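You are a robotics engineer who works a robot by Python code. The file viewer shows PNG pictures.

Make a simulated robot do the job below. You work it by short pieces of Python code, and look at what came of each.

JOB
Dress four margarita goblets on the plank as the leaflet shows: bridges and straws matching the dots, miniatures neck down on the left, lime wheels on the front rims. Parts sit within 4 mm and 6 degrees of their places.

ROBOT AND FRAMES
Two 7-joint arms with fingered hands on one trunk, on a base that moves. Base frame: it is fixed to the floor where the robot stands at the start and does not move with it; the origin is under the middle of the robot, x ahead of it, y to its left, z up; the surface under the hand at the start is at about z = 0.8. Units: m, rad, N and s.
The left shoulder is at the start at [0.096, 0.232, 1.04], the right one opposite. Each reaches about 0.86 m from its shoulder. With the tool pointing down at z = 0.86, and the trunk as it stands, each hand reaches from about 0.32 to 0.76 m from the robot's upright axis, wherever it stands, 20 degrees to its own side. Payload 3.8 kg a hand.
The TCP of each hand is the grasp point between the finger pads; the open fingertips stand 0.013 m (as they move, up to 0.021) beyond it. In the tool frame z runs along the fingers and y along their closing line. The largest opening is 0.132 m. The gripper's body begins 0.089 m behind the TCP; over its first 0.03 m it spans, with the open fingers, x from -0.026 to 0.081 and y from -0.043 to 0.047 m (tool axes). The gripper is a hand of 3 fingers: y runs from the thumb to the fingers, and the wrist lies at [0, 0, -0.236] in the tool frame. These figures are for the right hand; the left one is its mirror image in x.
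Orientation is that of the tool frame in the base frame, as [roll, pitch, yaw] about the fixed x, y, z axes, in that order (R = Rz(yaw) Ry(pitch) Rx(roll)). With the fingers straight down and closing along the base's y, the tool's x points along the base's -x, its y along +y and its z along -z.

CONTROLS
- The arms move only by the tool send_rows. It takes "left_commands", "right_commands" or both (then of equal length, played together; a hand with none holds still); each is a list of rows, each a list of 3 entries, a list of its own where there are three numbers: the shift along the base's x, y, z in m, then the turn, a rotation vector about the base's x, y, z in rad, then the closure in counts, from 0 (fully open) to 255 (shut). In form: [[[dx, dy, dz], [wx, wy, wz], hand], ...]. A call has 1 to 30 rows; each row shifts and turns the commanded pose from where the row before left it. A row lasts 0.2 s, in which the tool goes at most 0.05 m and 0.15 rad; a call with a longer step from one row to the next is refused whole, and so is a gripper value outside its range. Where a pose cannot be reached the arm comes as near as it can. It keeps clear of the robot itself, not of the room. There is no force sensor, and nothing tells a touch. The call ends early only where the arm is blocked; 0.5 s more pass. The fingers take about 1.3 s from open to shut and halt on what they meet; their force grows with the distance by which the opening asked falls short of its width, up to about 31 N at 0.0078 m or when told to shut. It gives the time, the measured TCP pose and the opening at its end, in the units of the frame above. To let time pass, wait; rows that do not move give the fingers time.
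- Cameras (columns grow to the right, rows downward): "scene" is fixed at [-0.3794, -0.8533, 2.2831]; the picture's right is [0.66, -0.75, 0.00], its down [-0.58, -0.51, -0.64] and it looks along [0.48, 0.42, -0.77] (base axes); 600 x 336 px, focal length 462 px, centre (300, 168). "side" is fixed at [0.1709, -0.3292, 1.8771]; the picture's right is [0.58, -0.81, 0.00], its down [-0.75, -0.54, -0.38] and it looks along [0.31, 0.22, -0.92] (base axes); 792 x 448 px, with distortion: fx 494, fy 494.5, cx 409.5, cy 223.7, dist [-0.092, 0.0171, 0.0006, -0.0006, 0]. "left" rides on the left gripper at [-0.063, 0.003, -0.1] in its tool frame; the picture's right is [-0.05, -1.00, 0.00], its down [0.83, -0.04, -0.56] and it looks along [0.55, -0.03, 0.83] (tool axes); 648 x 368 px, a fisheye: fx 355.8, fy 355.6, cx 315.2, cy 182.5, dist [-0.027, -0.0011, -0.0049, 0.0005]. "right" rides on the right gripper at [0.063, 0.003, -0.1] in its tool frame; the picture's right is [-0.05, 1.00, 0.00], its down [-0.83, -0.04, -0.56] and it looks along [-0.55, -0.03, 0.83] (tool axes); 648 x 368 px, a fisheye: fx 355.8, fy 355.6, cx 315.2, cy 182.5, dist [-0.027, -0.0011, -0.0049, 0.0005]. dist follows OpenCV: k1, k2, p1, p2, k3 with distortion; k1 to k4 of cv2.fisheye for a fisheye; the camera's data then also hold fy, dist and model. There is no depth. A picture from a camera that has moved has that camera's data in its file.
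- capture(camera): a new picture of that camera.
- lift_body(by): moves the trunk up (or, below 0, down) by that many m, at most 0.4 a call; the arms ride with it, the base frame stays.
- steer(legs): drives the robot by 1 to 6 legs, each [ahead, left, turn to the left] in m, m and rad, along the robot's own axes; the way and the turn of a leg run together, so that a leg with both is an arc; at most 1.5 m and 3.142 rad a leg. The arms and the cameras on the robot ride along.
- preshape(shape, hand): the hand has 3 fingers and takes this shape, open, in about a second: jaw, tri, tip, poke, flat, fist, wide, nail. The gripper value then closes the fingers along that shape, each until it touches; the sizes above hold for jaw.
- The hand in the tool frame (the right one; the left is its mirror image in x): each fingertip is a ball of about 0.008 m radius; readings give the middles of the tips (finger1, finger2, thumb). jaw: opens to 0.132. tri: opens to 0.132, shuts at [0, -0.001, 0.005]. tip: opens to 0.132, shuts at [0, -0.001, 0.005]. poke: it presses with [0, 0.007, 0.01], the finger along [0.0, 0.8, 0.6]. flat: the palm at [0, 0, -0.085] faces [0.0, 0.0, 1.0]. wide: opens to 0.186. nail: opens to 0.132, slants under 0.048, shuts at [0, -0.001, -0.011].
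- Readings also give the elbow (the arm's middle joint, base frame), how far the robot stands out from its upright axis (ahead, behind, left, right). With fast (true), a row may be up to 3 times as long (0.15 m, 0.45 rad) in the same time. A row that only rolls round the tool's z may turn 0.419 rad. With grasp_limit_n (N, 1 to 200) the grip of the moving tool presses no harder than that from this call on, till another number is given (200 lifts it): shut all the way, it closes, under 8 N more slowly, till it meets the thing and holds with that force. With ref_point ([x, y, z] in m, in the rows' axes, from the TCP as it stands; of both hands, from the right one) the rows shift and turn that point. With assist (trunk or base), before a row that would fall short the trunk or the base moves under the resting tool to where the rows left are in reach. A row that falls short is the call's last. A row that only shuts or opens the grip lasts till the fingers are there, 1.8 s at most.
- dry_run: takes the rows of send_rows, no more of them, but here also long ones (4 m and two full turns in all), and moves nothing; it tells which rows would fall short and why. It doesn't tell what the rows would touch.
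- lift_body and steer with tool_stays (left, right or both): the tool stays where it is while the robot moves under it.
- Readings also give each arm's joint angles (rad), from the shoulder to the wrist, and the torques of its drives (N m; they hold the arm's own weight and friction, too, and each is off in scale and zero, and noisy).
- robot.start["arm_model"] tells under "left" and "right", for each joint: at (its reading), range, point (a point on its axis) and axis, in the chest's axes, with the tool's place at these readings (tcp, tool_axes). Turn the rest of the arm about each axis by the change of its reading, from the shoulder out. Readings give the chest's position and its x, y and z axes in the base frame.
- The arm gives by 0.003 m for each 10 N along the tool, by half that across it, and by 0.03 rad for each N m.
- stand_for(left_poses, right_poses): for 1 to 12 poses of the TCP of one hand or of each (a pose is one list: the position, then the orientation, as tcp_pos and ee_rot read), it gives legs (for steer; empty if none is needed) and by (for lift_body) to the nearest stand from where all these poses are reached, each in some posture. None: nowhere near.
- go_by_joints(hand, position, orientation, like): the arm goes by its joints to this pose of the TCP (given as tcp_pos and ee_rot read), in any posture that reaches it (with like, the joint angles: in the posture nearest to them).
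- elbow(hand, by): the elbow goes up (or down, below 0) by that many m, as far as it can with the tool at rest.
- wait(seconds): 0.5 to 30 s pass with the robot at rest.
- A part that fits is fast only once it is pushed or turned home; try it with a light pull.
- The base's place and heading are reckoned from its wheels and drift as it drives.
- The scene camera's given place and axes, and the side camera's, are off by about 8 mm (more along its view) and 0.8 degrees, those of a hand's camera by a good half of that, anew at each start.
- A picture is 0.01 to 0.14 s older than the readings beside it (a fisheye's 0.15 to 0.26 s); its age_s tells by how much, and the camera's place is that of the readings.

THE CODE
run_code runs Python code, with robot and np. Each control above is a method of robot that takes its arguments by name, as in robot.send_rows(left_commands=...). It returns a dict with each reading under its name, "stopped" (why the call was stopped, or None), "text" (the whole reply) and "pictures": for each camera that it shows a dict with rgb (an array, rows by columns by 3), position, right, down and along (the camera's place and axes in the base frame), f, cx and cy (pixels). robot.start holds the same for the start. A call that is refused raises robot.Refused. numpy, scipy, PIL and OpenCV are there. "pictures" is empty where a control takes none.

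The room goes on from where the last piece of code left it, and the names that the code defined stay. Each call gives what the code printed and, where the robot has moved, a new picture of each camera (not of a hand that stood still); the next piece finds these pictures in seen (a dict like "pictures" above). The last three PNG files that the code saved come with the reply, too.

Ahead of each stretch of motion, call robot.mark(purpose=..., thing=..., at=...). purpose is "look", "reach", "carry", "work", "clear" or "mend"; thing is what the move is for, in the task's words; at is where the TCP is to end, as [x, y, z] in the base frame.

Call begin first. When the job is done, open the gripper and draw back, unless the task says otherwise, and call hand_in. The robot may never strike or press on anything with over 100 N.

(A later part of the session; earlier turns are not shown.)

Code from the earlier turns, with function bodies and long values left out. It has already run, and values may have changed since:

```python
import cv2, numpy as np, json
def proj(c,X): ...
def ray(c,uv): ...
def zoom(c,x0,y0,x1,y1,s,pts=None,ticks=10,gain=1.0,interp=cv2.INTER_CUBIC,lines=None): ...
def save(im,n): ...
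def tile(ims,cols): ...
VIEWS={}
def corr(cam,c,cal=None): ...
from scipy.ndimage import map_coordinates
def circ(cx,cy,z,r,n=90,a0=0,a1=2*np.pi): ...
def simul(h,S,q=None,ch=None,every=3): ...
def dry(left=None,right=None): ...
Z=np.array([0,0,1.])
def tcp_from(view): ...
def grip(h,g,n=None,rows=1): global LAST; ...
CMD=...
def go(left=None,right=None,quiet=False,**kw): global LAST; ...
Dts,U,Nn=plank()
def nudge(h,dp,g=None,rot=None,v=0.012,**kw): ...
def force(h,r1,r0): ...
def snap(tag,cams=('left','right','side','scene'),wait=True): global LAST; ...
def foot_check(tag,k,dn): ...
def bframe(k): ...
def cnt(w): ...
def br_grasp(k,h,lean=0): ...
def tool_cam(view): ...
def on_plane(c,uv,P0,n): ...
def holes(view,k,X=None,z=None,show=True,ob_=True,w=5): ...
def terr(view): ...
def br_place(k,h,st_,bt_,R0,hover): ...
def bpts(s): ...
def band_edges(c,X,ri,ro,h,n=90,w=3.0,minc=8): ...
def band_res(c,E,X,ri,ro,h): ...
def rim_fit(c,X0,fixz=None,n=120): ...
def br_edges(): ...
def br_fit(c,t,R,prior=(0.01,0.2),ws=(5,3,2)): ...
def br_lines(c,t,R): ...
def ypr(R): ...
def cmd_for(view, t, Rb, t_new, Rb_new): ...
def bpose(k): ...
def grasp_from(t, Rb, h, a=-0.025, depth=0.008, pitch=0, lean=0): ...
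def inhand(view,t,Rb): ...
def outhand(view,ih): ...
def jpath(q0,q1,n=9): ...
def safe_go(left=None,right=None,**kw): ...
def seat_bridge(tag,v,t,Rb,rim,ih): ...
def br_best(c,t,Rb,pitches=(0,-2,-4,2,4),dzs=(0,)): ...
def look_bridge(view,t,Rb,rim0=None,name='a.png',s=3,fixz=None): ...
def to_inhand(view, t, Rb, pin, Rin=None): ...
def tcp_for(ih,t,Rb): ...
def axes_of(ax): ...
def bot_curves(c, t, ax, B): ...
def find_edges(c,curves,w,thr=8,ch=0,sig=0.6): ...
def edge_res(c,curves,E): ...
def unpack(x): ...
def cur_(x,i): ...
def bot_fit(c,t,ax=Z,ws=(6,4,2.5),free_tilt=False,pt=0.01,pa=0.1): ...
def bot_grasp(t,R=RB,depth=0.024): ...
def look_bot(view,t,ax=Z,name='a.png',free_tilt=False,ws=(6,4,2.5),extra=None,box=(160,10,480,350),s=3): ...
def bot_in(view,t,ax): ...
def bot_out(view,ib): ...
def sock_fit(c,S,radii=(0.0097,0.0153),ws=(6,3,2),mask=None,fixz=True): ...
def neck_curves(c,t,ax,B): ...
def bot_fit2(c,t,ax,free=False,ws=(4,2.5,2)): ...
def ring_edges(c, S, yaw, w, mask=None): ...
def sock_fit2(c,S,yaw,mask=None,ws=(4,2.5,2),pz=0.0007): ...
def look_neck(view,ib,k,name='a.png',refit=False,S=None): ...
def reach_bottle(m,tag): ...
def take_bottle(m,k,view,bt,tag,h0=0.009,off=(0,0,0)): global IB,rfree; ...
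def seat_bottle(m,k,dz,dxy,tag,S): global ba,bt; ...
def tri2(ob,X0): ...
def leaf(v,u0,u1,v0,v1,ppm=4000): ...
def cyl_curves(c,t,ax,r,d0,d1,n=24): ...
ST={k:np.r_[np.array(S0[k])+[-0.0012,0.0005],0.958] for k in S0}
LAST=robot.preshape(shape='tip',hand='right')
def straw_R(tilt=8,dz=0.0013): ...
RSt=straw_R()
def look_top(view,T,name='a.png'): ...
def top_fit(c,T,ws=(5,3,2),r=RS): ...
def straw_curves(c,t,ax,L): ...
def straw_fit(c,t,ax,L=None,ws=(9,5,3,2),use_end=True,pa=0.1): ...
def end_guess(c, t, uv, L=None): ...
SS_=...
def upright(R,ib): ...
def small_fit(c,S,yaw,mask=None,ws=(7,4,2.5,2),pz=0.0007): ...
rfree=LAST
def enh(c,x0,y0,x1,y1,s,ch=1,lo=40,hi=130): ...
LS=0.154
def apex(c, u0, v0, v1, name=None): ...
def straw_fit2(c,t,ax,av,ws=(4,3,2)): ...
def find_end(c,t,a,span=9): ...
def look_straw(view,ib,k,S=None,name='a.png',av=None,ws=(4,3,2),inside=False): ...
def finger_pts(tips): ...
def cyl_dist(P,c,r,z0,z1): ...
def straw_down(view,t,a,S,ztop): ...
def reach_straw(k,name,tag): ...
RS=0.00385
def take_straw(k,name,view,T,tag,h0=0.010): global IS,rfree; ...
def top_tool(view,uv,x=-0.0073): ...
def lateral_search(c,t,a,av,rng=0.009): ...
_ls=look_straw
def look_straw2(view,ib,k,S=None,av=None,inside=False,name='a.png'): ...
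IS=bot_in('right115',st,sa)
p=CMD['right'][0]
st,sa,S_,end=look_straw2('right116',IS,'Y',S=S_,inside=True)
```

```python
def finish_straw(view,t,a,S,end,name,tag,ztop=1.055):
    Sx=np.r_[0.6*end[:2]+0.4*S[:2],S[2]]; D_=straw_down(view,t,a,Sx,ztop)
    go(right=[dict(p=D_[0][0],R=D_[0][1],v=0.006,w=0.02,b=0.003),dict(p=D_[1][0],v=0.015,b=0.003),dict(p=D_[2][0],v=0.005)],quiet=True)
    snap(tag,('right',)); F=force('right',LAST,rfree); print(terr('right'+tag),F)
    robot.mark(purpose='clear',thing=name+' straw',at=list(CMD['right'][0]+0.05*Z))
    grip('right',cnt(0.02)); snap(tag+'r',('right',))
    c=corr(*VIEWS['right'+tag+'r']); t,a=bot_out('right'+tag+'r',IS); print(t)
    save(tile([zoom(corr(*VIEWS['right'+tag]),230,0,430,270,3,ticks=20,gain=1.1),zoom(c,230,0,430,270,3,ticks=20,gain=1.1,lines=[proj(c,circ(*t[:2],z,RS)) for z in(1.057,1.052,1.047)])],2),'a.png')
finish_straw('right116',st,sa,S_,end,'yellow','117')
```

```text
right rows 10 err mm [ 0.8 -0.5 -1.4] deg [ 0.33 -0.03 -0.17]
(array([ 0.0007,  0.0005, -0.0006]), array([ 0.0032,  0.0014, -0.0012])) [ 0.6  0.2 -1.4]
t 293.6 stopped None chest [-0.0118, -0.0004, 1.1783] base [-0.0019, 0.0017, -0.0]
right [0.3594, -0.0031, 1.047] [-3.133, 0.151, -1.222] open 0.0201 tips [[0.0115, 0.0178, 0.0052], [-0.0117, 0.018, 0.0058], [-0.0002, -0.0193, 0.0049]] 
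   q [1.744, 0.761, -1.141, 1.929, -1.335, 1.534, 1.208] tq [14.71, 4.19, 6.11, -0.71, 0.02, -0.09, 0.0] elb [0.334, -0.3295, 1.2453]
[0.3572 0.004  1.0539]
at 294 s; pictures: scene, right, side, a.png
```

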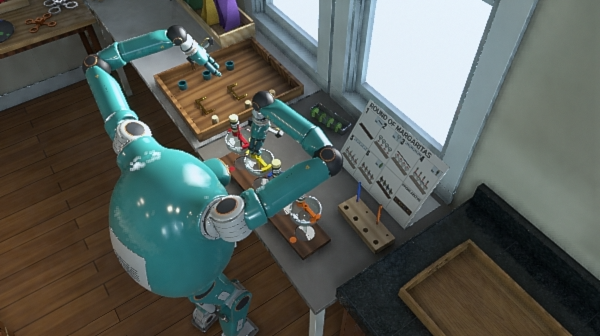

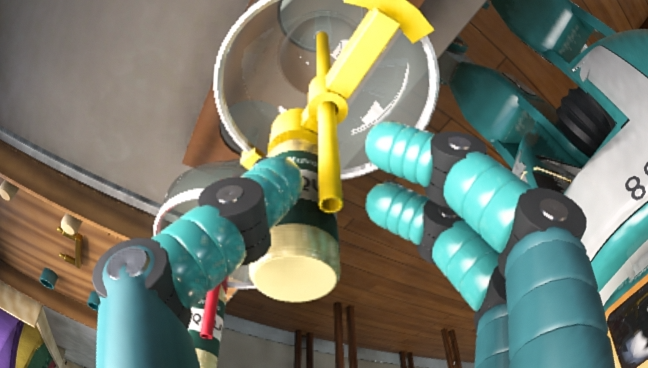

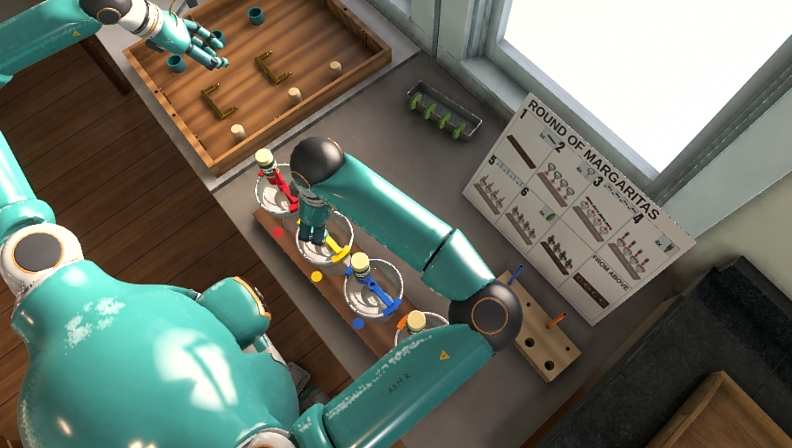

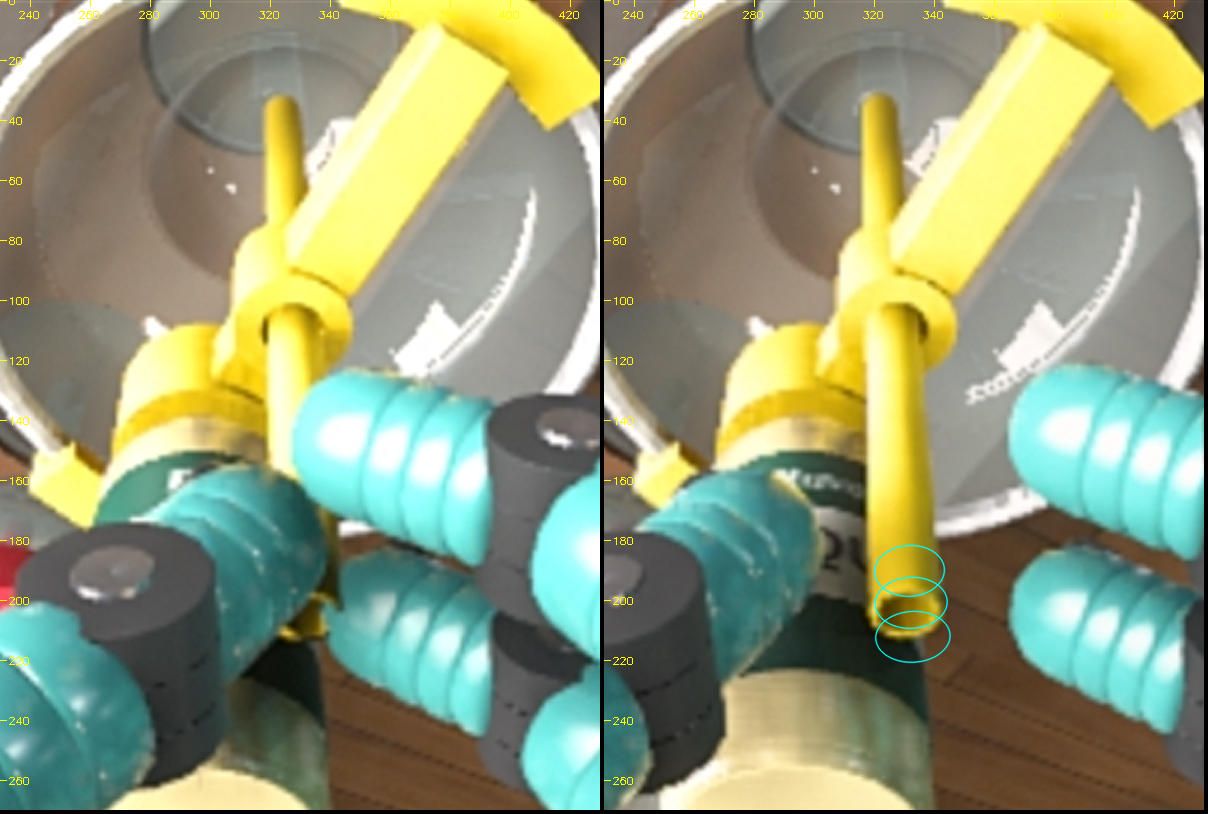

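```python
T=reach_straw('B','blue','118')
```

```text
right rows 16 err mm [0.4 2.1 0.7] deg [ 0.02  0.05 -0.01]
t 297.8 stopped None chest [-0.012, -0.0004, 1.1786] base [-0.0019, 0.0017, -0.0]
right [0.5384, -0.3423, 0.9549] [-3.117, 0.149, -1.217] open 0.0217 tips [[0.0122, 0.0193, 0.0047], [-0.012, 0.0188, 0.0051], [-0.0001, -0.0195, 0.0036]] 
   q [1.377, 1.175, -1.127, 1.279, -1.408, 1.527, 0.045] tq [15.07, 7.52, 5.96, 0.44, 0.07, -0.11, 0.02] elb [0.2592, -0.4651, 1.1893]
(array([-0.0007,  0.0012,  0.0003]), array([-0.0003, -0.0035, -0.001 ]))
right118 top [ 0.5353 -0.3412  0.9613] tilt [-0.18 -0.05  2.97] 94 0.19 grip pt in tool [-2.2  1.2  2.5] tips [[0.0122, 0.0193, 0.0047], [-0.012, 0.0188, 0.0051], [-0.0001, -0.0195, 0.0036]]
at 298 s; pictures: scene, right, side, a.png
```

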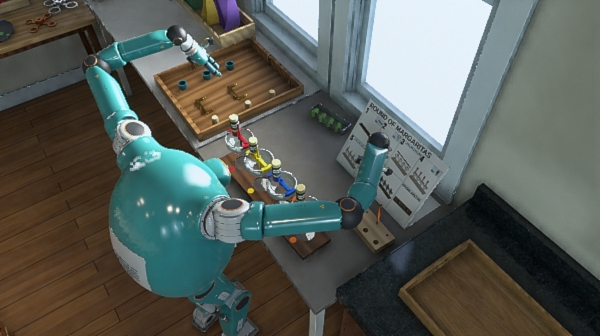

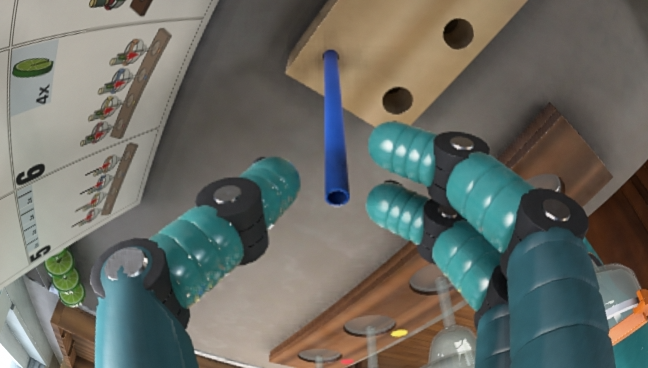

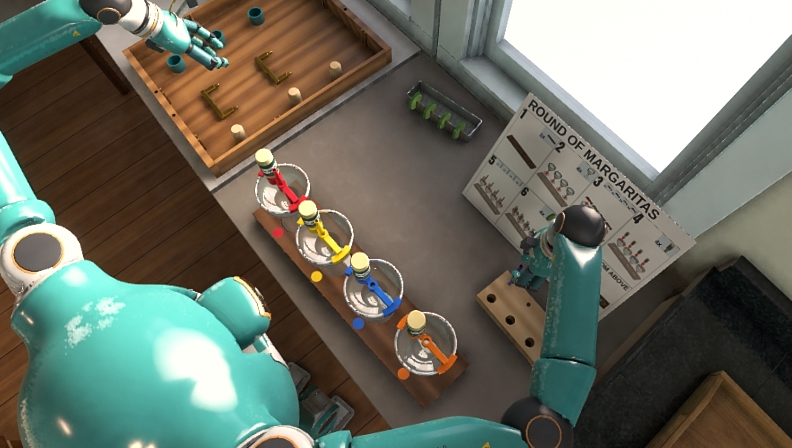

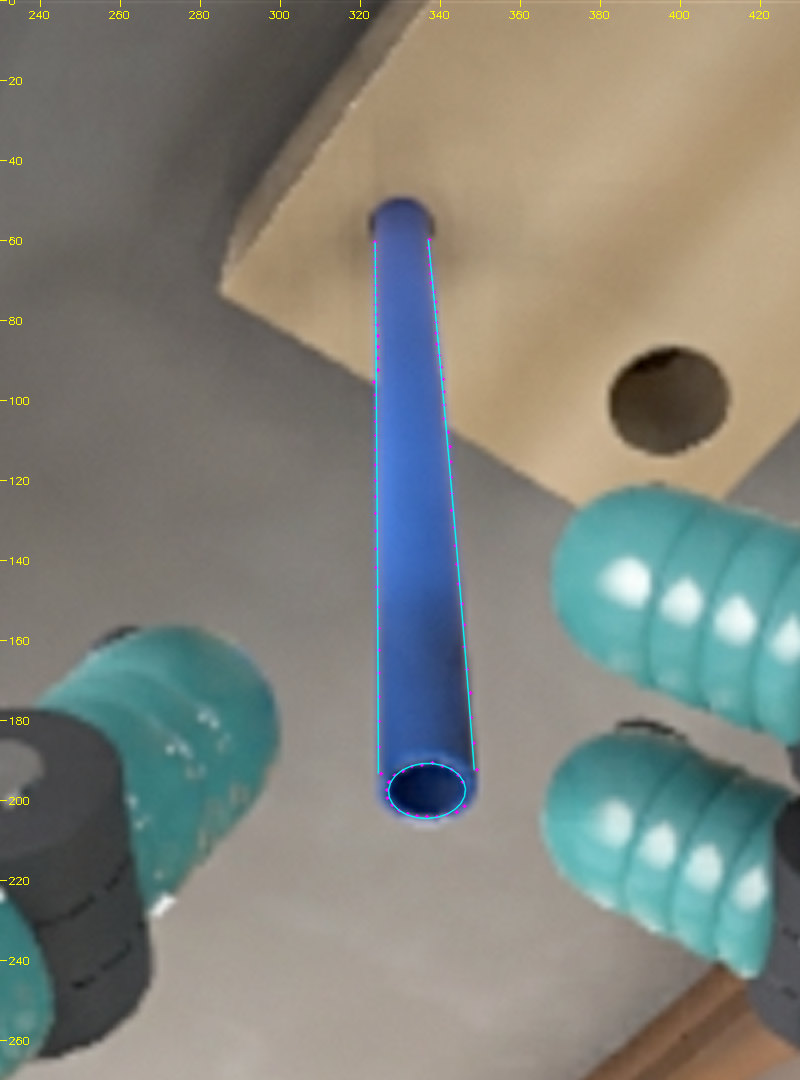

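```python
def top_two(view,uvh,uvt):
    c=corr(*VIEWS[view]); r=ray(c,np.array(uvh,float)); H=c['position']+r*(0.8396-c['position'][2])/r[2]
    r=ray(c,np.array(uvt,float)); s=(H[:2]-c['position'][:2])@r[:2]/(r[:2]@r[:2]); T=c['position']+s*r; p,R=tcp_from(view); print(view,T,'in tool',np.round(1000*R.T@(T-0.009*Z-p),1)); return T
top_two('right99',(327,57.8),(329.6,198.2)); top_two('right112',(333,59.5),(341.7,199.3)); top_two('right100',(329.3,60.2),(339.5,204.5))
T=top_two('right118',(330.5,56),(336.8,197.3))
```

```text
right99 [ 0.5187 -0.3963  0.9593] in tool [-5.2 -0.8  6.5]
right112 [ 0.4845 -0.5108  0.9594] in tool [-7.   3.1  8.1]
right100 [ 0.5175 -0.3972  0.9593] in tool [-6.3  2.2  4.4]
right118 [ 0.5346 -0.3395  0.9592] in tool [-3.8  1.4  4.9]
at 298 s; pictures: none, as the robot has not moved
```

```python
def take_straw(k,name,view,T,tag,h0=0.010):
    global IS,rfree
    pn,Rn=to_inhand(view,T-0.009*Z,None,[-0.0060,0.0015,0.0045])
    go(right=[dict(p=pn,g=cnt(0.013))],quiet=True); grip('right',255,4)
    tips=np.array(LAST['right_fingertips']); assert tips[1,1]-tips[0,1]>0.002, tips
    IS=(np.array([-0.0073,0.001,-0.005]),RSt.T@Z)
    pf=SS_[k]+h0*Z-RSt@(IS[0]-LS*IS[1])-0.003*Nn; robot.mark(purpose='carry',thing=name+' straw',at=list(pf-0.1*Z))
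    p=CMD['right'][0]
    W=[dict(p=p+0.042*Z,v=0.014,b=0.004),dict(p=p+[-0.03,0.015,0.12],v=0.04,b=0.04),dict(p=pf+0.085*Nn-0.035*U+0.012*Z,v=0.047,b=0.05),dict(p=pf+0.014*Z,v=0.03,b=0.01),dict(p=pf,v=0.006)]
    safe_go(right=W); snap(tag,('right',)); rfree=LAST; print(terr('right'+tag))
    save(zoom(corr(*VIEWS['right'+tag]),315,180,365,225,12,ticks=5,gain=1.6),'b.png')
take_straw('B','blue','right118',T,'119')
st,sa,S_,end=look_straw2('right119',IS,'B')
```

```text
right rows 1 err mm [ 0.2 -0.1 -1. ] deg [ 0.02  0.05 -0.13]
t 300.0 stopped None chest [-0.012, -0.0004, 1.1785] base [-0.0019, 0.0017, -0.0]
right [0.5391, -0.3463, 0.9524] [-3.117, 0.149, -1.217] open 0.0002 tips [[0.0129, 0.0066, 0.0047], [-0.0124, 0.0087, 0.0058], [-0.0005, -0.0092, 0.004]] 
   q [1.377, 1.171, -1.129, 1.265, -1.41, 1.525, 0.035] tq [15.12, 7.38, 5.92, 0.37, 0.09, -0.04, 0.01] elb [0.259, -0.4669, 1.1893]
right rows 15 err mm [ 3.4  1.3 -0.1] deg [ 0.02  0.05 -0.01]
t 303.5 stopped None chest [-0.0127, -0.0003, 1.1791] base [-0.0019, 0.0017, -0.0]
right [0.3373, -0.139, 1.1504] [-3.117, 0.149, -1.217] open 0.0 tips [[0.0118, 0.0055, 0.0034], [-0.0124, 0.0087, 0.0058], [-0.0005, -0.0092, 0.004]] 
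   q [1.782, 1.21, -0.956, 2.066, -1.042, 1.693, 1.018] tq [11.56, 3.12, 5.14, -1.9, 0.02, -0.11, -0.02] elb [0.2585, -0.4427, 1.293]
(array([ 0.0018, -0.0001,  0.0005]), array([-0.0004, -0.0007, -0.0004]))
  lateral search moved the end by [4.  1.3 0.1]
  end candidates [[(34.2, 23), (33.2, 6)], [(34.2, 25)], [(41.2, 6), (34.2, 27), (29.2, 6)]] expected 36.0
right119 straw top [ 0.3328 -0.1345  1.157 ] tilt [-1.53  0.12] 50 0.26 end moved [ 0.4 -1.3  0. ] | sock [ 0.3325 -0.1348  0.9925] 28 0.12 | end-sock mm [ 4.33 -0.06 10.54]
at 304 s; pictures: scene, right, side, b.png, a.png
```

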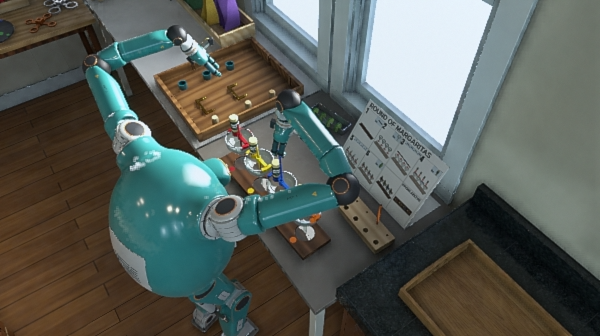

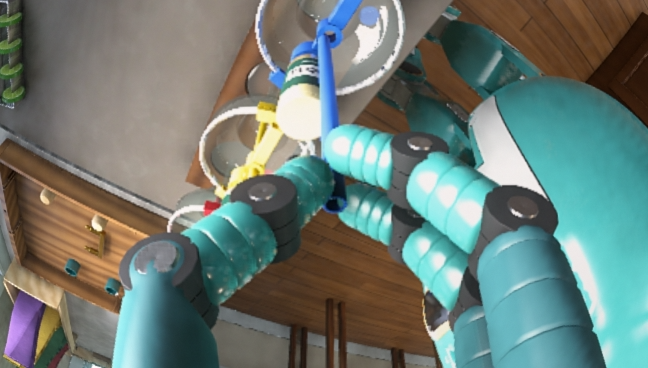

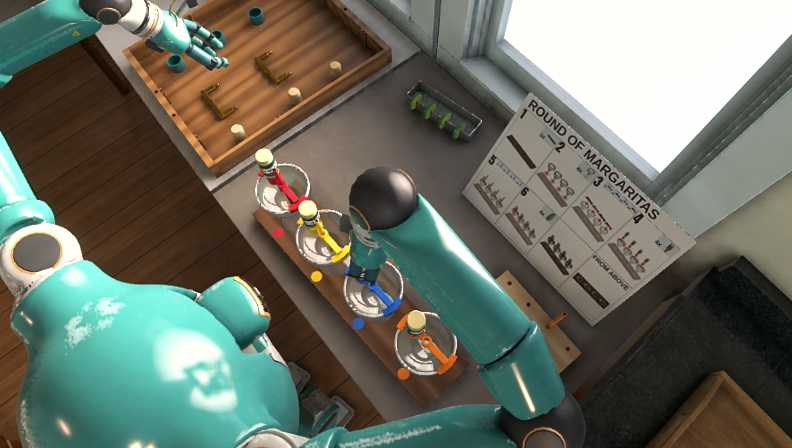

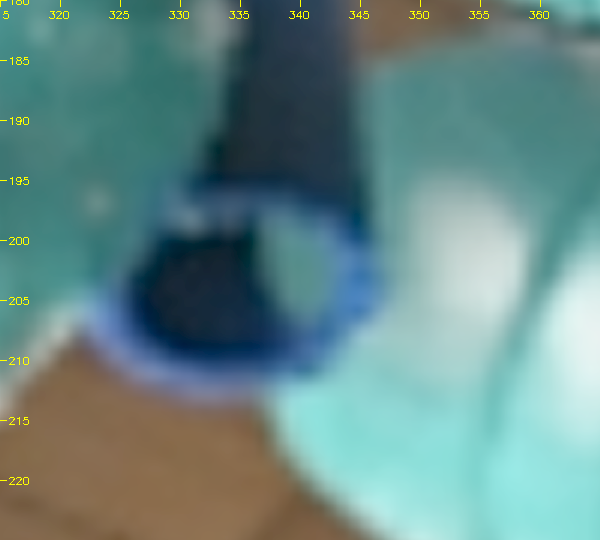

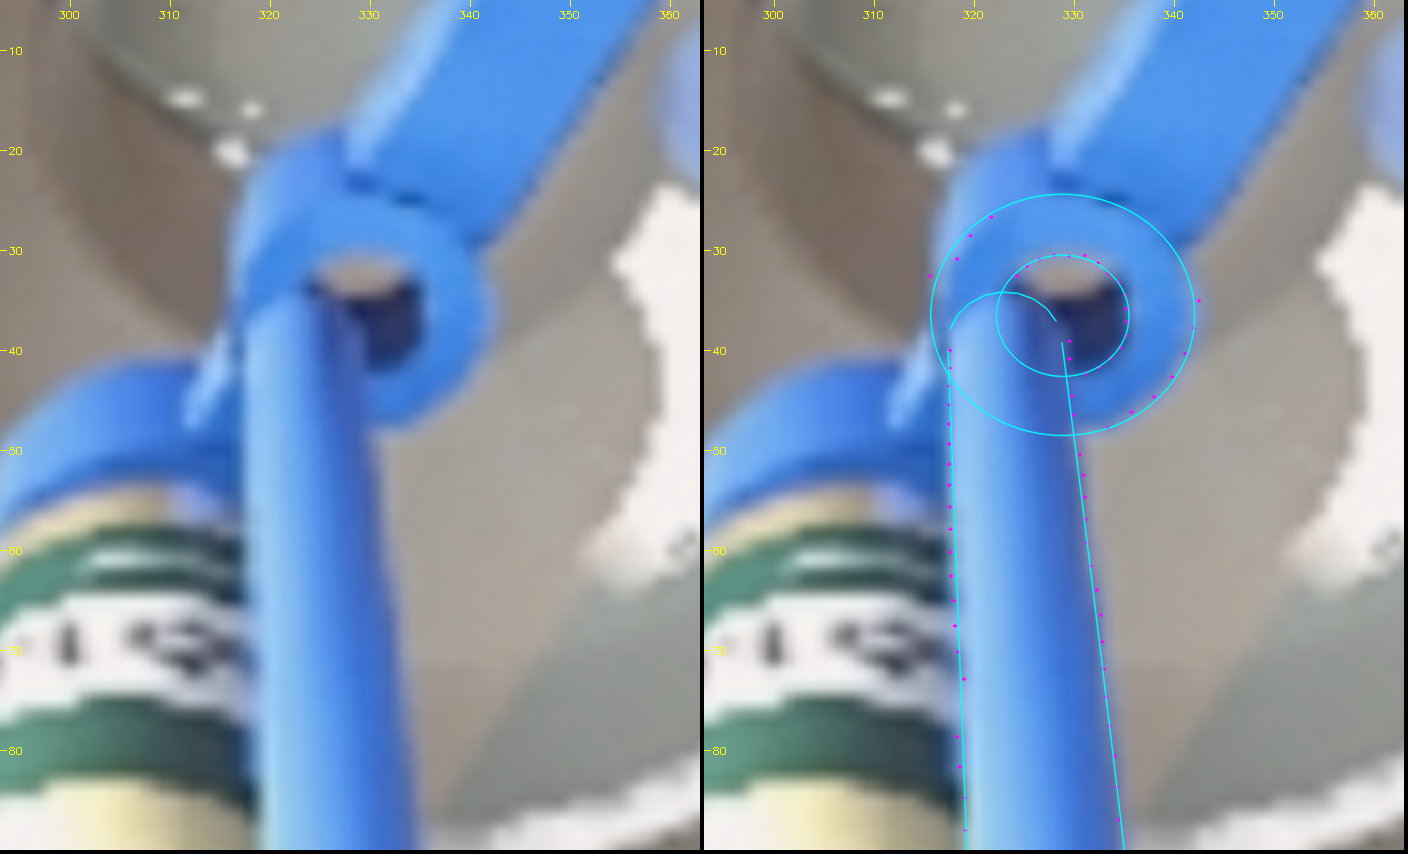

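```python
IS=bot_in('right119',st,sa)
nudge('right',[-0.0036,0.0002,-0.007],v=0.003,quiet=True)
snap('120',('right',)); print(terr('right120'),force('right',LAST,rfree))
st,sa,S_,end=look_straw2('right120',IS,'B',S=S_)
```

```text
right rows 4 err mm [ 2.2  1.4 -1.2] deg [ 0.02  0.05 -0.01]
(array([0.0017, 0.0012, 0.0001]), array([ 0.0003, -0.0013, -0.0017])) [ 0.  -0.   0.2]
  lateral search moved the end by [0.2 0.1 0. ]
  end candidates [[(35.1, 33), (34.1, 13)], [(35.1, 28), (34.1, 28)], [(35.1, 28), (34.1, 27), (30.0, 7)]] expected 34.1
right120 straw top [ 0.3292 -0.133   1.1496] tilt [-1.4  -0.14] 48 0.27 end moved [-0.4  0.6 -0. ] | sock [ 0.3329 -0.1332  0.9925] 28 0.18 | end-sock mm [0.04 0.59 3.18]
at 306 s; pictures: scene, right, side, a.png
```

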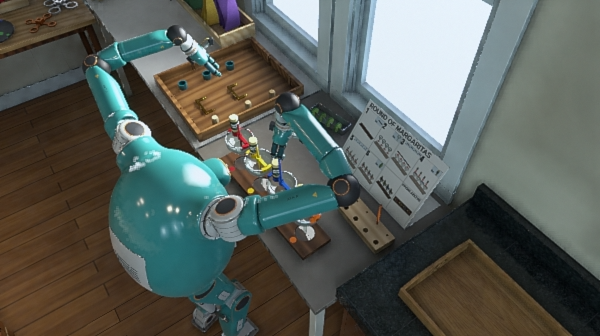

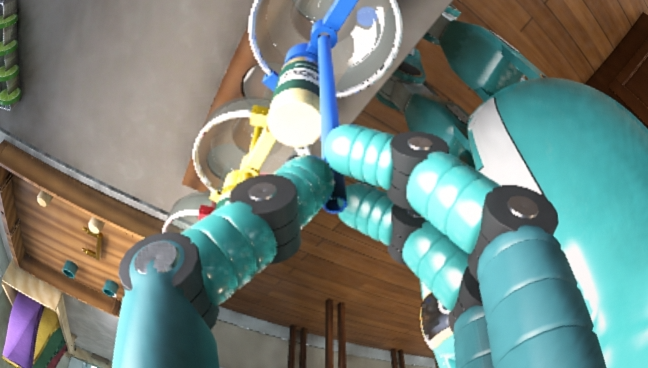

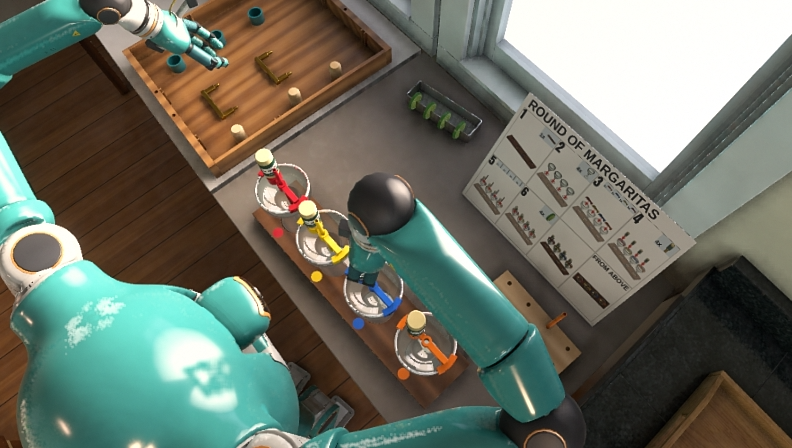

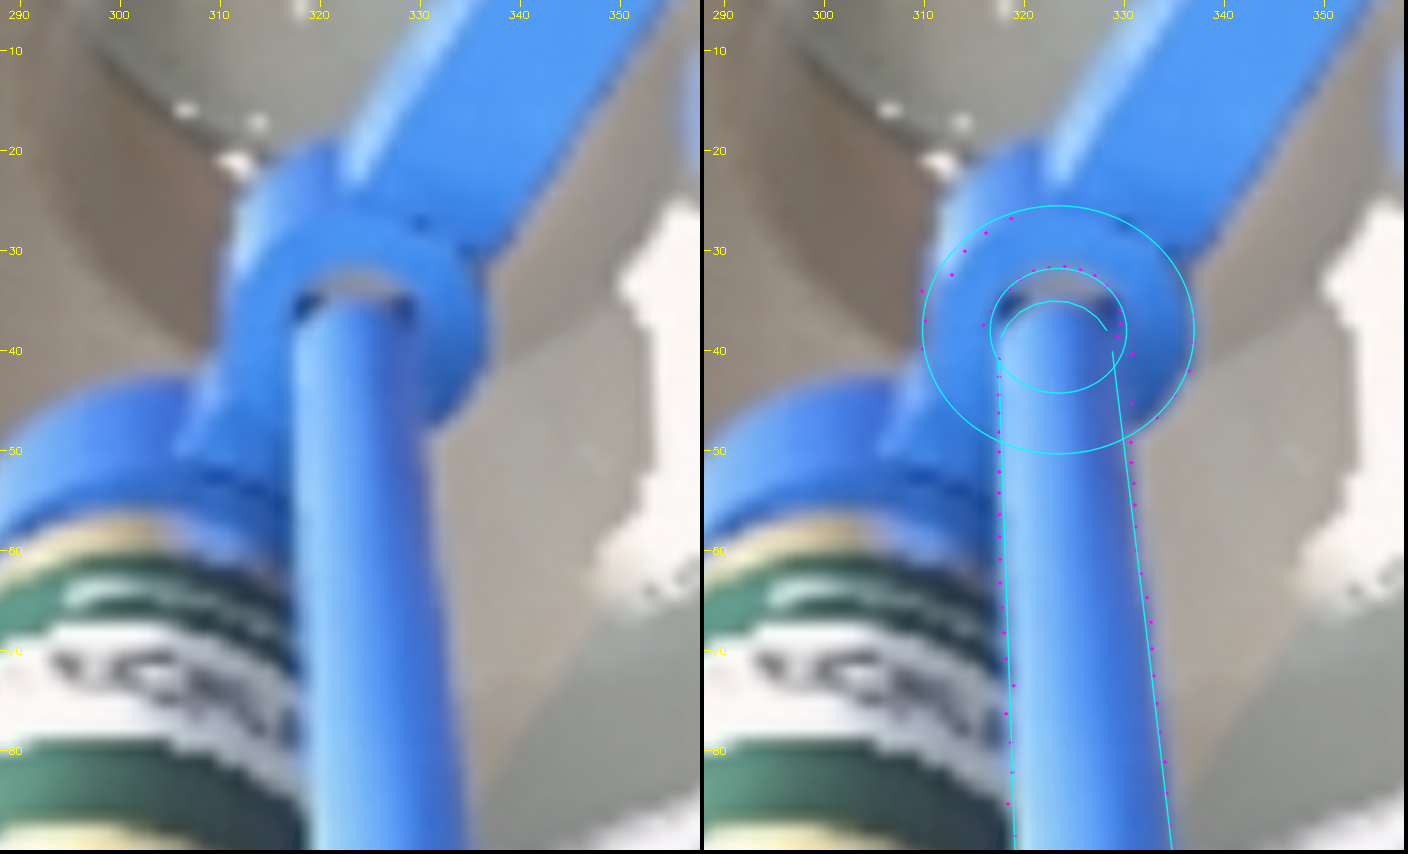

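```python
IS=bot_in('right120',st,sa); p=CMD['right'][0]
go(right=[dict(p=p+[0.0,-0.0004,-0.001],v=0.001,b=0.0001),dict(p=p+[0.0,-0.0004,-0.0065],v=0.002)],quiet=True)
snap('121',('right',)); print(terr('right121'),force('right',LAST,rfree))
st,sa,S_,end=look_straw2('right121',IS,'B',S=S_,inside=True)
```

```text
right rows 5 err mm [ 1.1  0.3 -0.7] deg [ 0.02  0.05 -0.13]
(array([0.0007, 0.0008, 0.0011]), array([-0.0003, -0.002 ,  0.0005])) [ 0.1 -0.   0.1]
  lateral search moved the end by [ 0.  0. -0.]
right121 straw top [ 0.3283 -0.1338  1.1441] tilt [-1.38 -0.07] 51 0.30 end moved [-0.1 -0.1 -0. ] | sock [ 0.3322 -0.1325  0.9924] 17 0.36 | end-sock mm [-0.23 -1.05 -2.26]
at 307 s; pictures: scene, right, side, a.png
```

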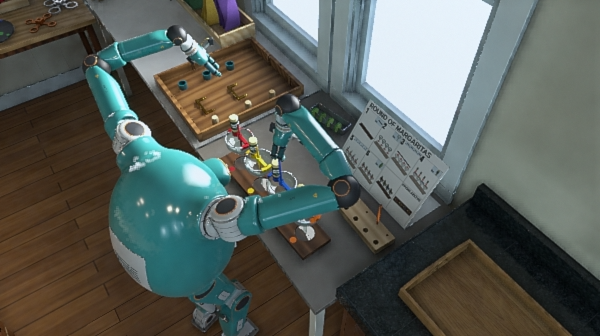

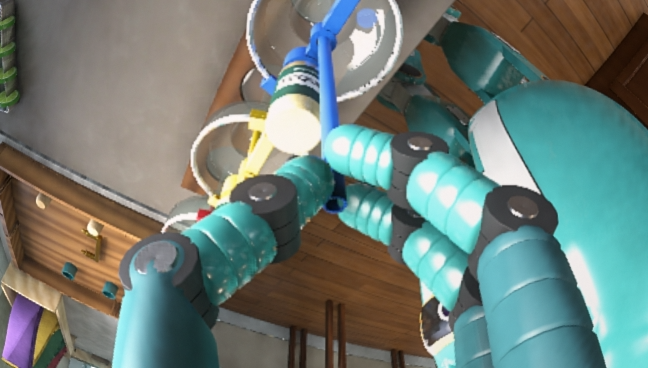

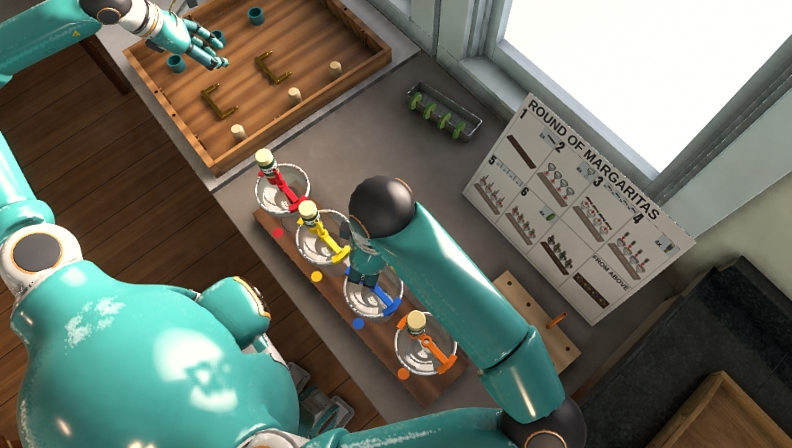

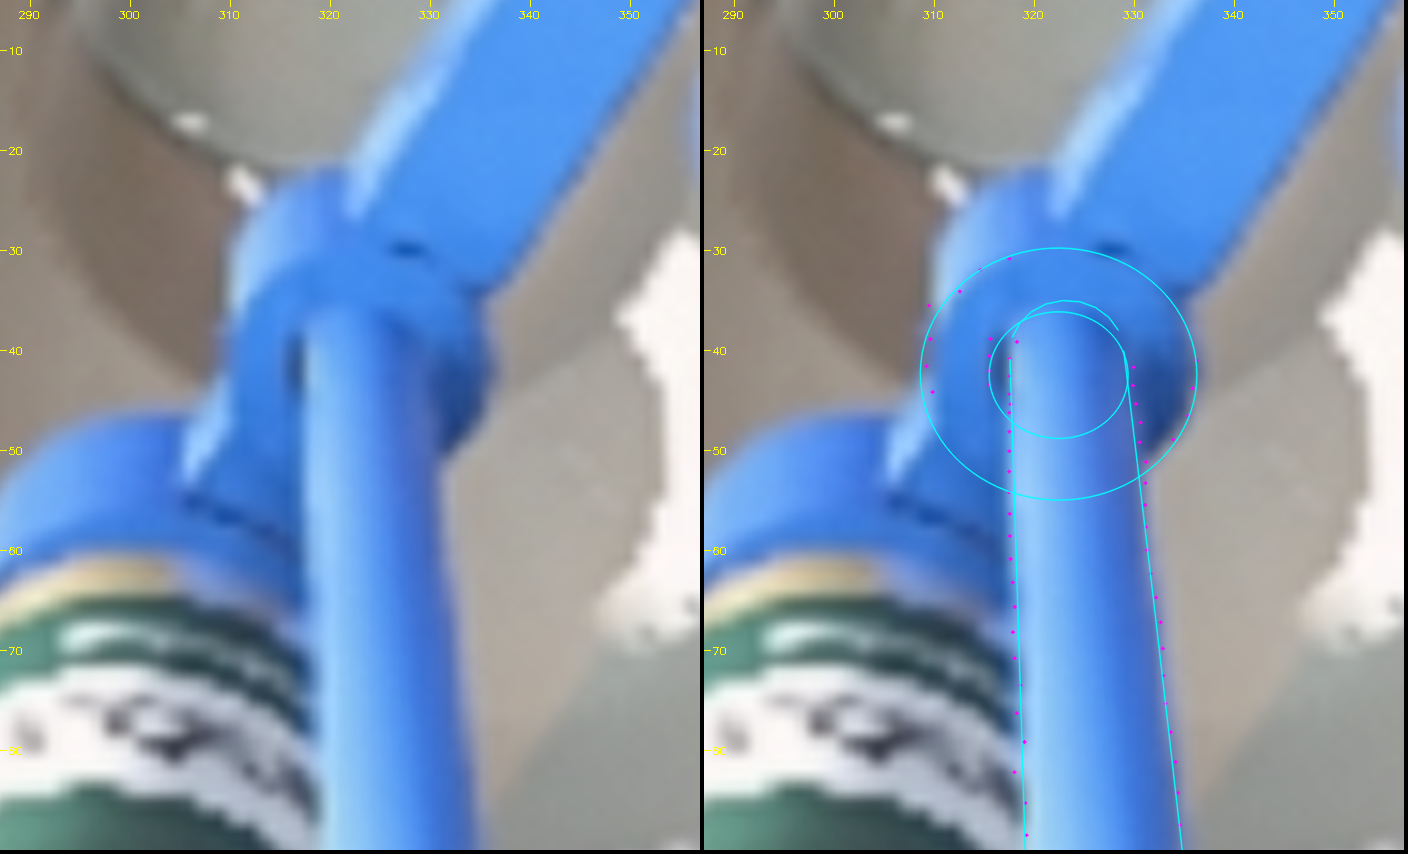

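```python
import inspect
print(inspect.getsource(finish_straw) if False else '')
finish_straw('right121',st,sa,S_,end,'blue','122')
```

```text
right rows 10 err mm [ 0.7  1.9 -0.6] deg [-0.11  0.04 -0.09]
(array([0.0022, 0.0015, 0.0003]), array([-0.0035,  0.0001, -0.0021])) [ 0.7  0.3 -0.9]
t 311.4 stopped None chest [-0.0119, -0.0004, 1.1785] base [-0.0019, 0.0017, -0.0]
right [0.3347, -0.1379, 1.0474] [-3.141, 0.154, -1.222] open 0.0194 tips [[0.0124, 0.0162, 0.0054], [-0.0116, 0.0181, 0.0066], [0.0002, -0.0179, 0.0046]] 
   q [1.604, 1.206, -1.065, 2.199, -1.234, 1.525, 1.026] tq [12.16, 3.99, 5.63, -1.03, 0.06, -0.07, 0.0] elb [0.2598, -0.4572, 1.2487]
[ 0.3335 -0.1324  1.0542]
at 312 s; pictures: scene, right, side, a.png
```

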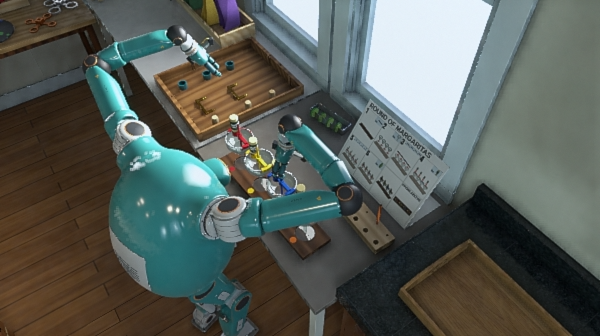

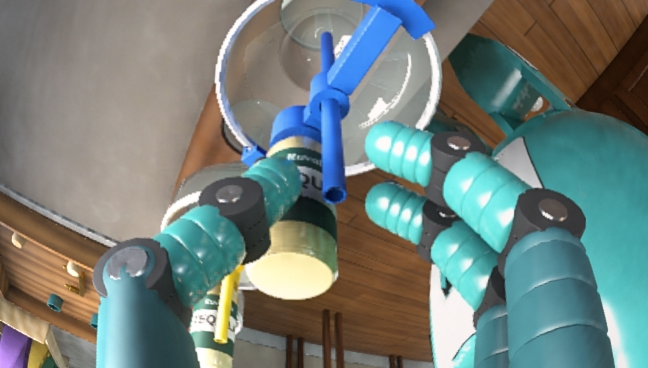

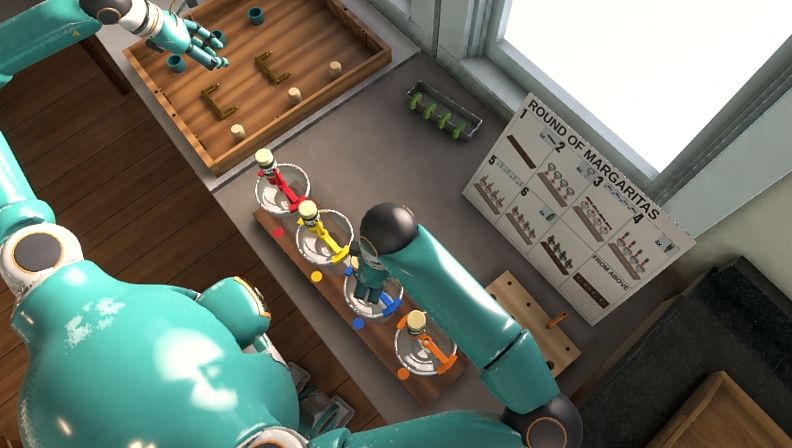

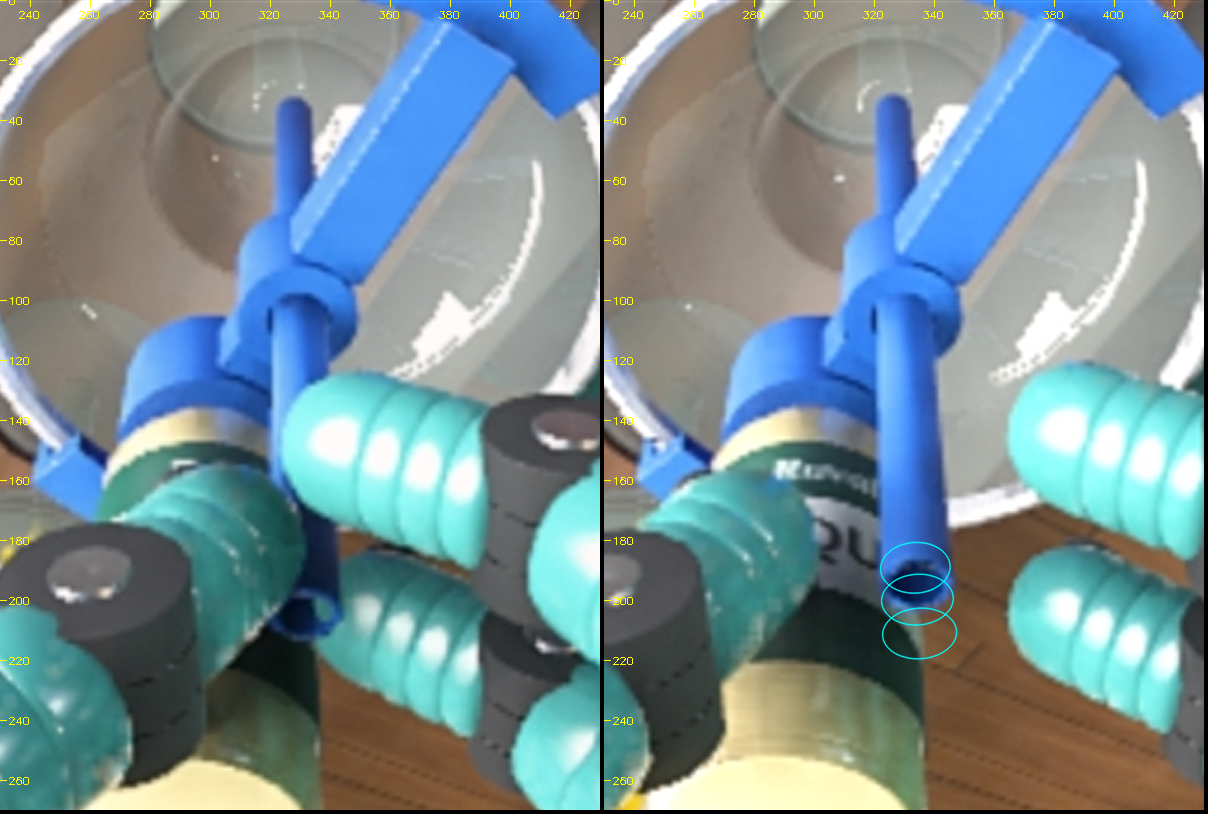

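```python
print(ST['O'], SS_['O'])
T=reach_straw('O','orange','123'); print(T)
```

```text
[ 0.5022 -0.4535  0.959 ] [ 0.3064 -0.2715  0.993 ]
right rows 16 err mm [1.8 1.3 0.2] deg [0.06 0.42 0.15]
t 315.5 stopped None chest [-0.0119, -0.0004, 1.1784] base [-0.0019, 0.0017, -0.0]
right [0.5065, -0.4586, 0.9544] [-3.123, 0.152, -1.215] open 0.0212 tips [[0.0113, 0.0195, 0.0046], [-0.0115, 0.0189, 0.0056], [-0.0007, -0.0205, 0.0037]] 
   q [1.272, 1.34, -1.084, 1.182, -1.365, 1.552, -0.229] tq [13.43, 8.62, 5.67, 0.2, 0.04, -0.04, 0.06] elb [0.2158, -0.5042, 1.1947]
(array([0.0014, 0.0008, 0.0005]), array([0.001 , 0.0064, 0.0029]))
right123 top [ 0.5023 -0.4542  0.9595] tilt [-0.07 -0.15  3.01] 90 0.15 grip pt in tool [-5.3  1.9  5. ] tips [[0.0113, 0.0195, 0.0046], [-0.0115, 0.0189, 0.0056], [-0.0007, -0.0205, 0.0037]]
[ 0.5023 -0.4542  0.9595]
at 316 s; pictures: scene, right, side, a.png
```

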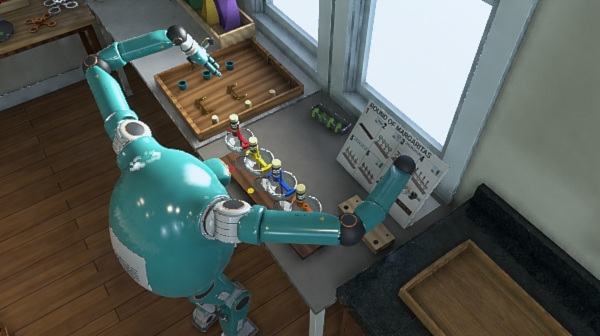

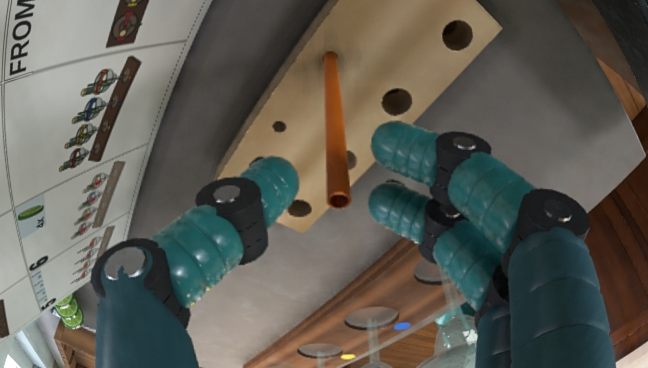

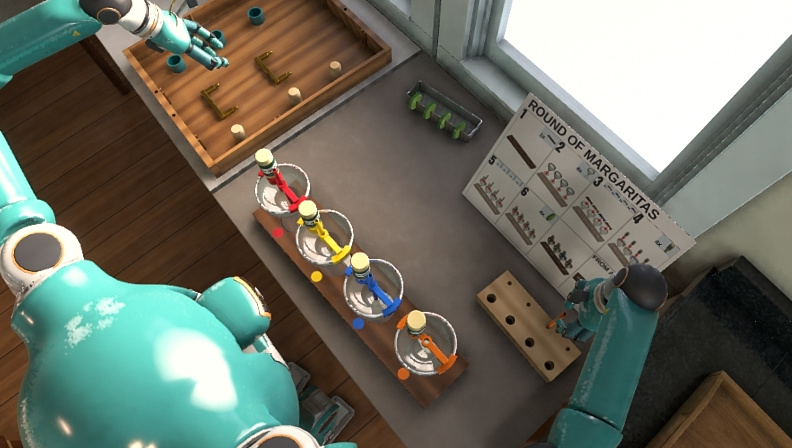

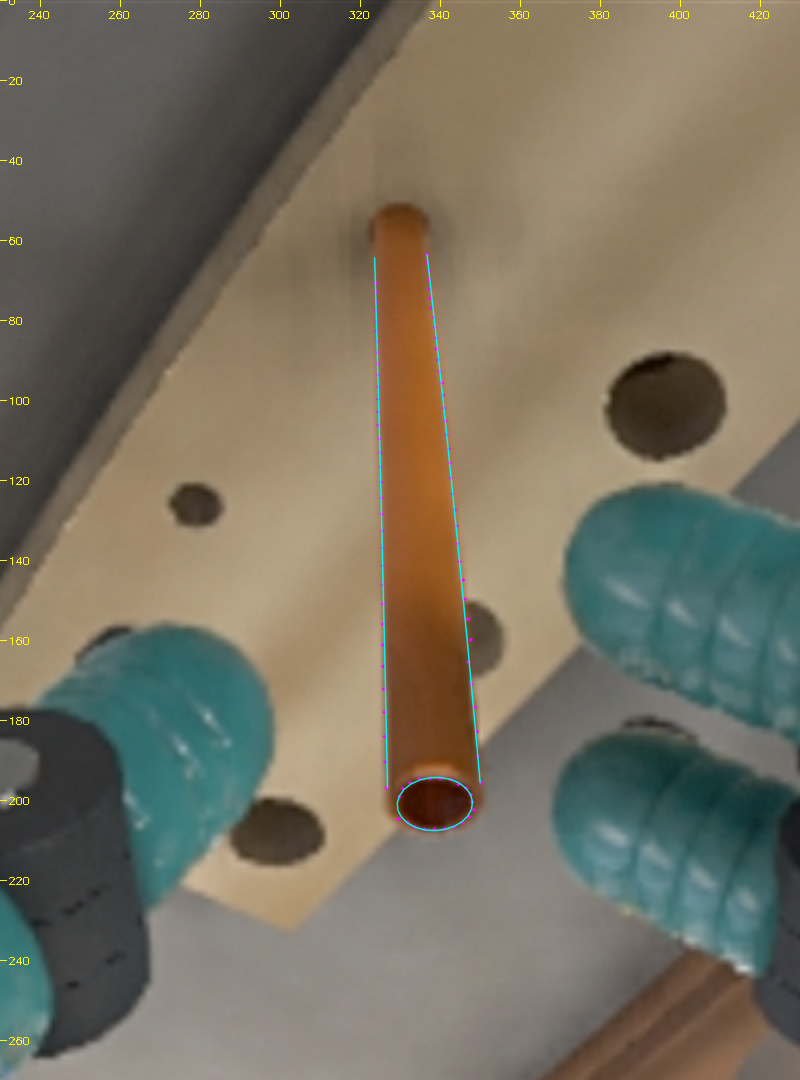

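```python
T2=top_two('right123',(330,57.5),(338.7,200.7))
pf=SS_['O']+0.010*Z-RSt@(np.array([-0.0073,0.001,-0.005])-LS*(RSt.T@Z))-0.003*Nn
p=CMD['right'][0]
W=[dict(p=p+0.042*Z,v=0.014,b=0.004),dict(p=p+[-0.03,0.015,0.12],v=0.04,b=0.04),dict(p=pf+0.085*Nn-0.035*U+0.012*Z,v=0.047,b=0.05),dict(p=pf+0.014*Z,v=0.03,b=0.01),dict(p=pf,v=0.006),dict(p=pf-0.1*Z,v=0.03)]
SSx=dry(right=W); simul('right',SSx['right'],every=2)
```

```text
right123 [ 0.5022 -0.4541  0.9594] in tool [-5.3  1.9  5.2]
18 rows; every row is in reach
right fingertips at the last pose, as now bent (base frame): [[0.295, -0.293, 1.044], [0.286, -0.27, 1.046], [0.327, -0.268, 1.047]]
right 0 err 0.000 [ 0.505 -0.46   0.962] q [ 1.28  1.35 -1.08  1.2  -1.36  1.56 -0.22] elb [ 0.21 -0.51  1.2 ] wr [ 0.51 -0.49  1.2 ]
right 2 err 0.000 [ 0.505 -0.46   0.988] q [ 1.32  1.36 -1.07  1.19 -1.36  1.61 -0.21] elb [ 0.21 -0.5   1.21] wr [ 0.51 -0.49  1.22]
right 4 err 0.000 [ 0.485 -0.45   1.047] q [ 1.4   1.44 -1.04  1.29 -1.32  1.71 -0.14] elb [ 0.2  -0.51  1.24] wr [ 0.49 -0.48  1.28]
right 6 err 0.000 [ 0.444 -0.405  1.104] q [ 1.47  1.54 -0.98  1.53 -1.23  1.79  0.06] elb [ 0.17 -0.52  1.26] wr [ 0.45 -0.44  1.34]
right 8 err 0.000 [ 0.396 -0.346  1.148] q [ 1.56  1.58 -0.93  1.76 -1.11  1.83  0.31] elb [ 0.16 -0.52  1.28] wr [ 0.4  -0.38  1.38]
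right 10 err 0.000 [ 0.347 -0.303  1.164] q [ 1.61  1.63 -0.88  1.96 -1.    1.81  0.51] elb [ 0.15 -0.52  1.29] wr [ 0.35 -0.34  1.4 ]
right 12 err 0.000 [ 0.307 -0.277  1.16 ] q [ 1.62  1.67 -0.85  2.12 -0.92  1.76  0.64] elb [ 0.13 -0.53  1.29] wr [ 0.31 -0.31  1.39]
right 14 err 0.000 [ 0.307 -0.277  1.123] q [ 1.55  1.7  -0.89  2.2  -0.98  1.66  0.62] elb [ 0.12 -0.53  1.29] wr [ 0.31 -0.31  1.36]
right 16 err 0.000 [ 0.307 -0.277  1.067] q [ 1.43  1.72 -0.95  2.28 -1.09  1.51  0.6 ] elb [ 0.12 -0.54  1.28] wr [ 0.31 -0.31  1.3 ]
right 17 err 0.000 [ 0.307 -0.277  1.051] q [ 1.4   1.72 -0.97  2.3  -1.13  1.47  0.6 ] elb [ 0.12 -0.54  1.27] wr [ 0.31 -0.31  1.28]
at 316 s; pictures: scene, side
```

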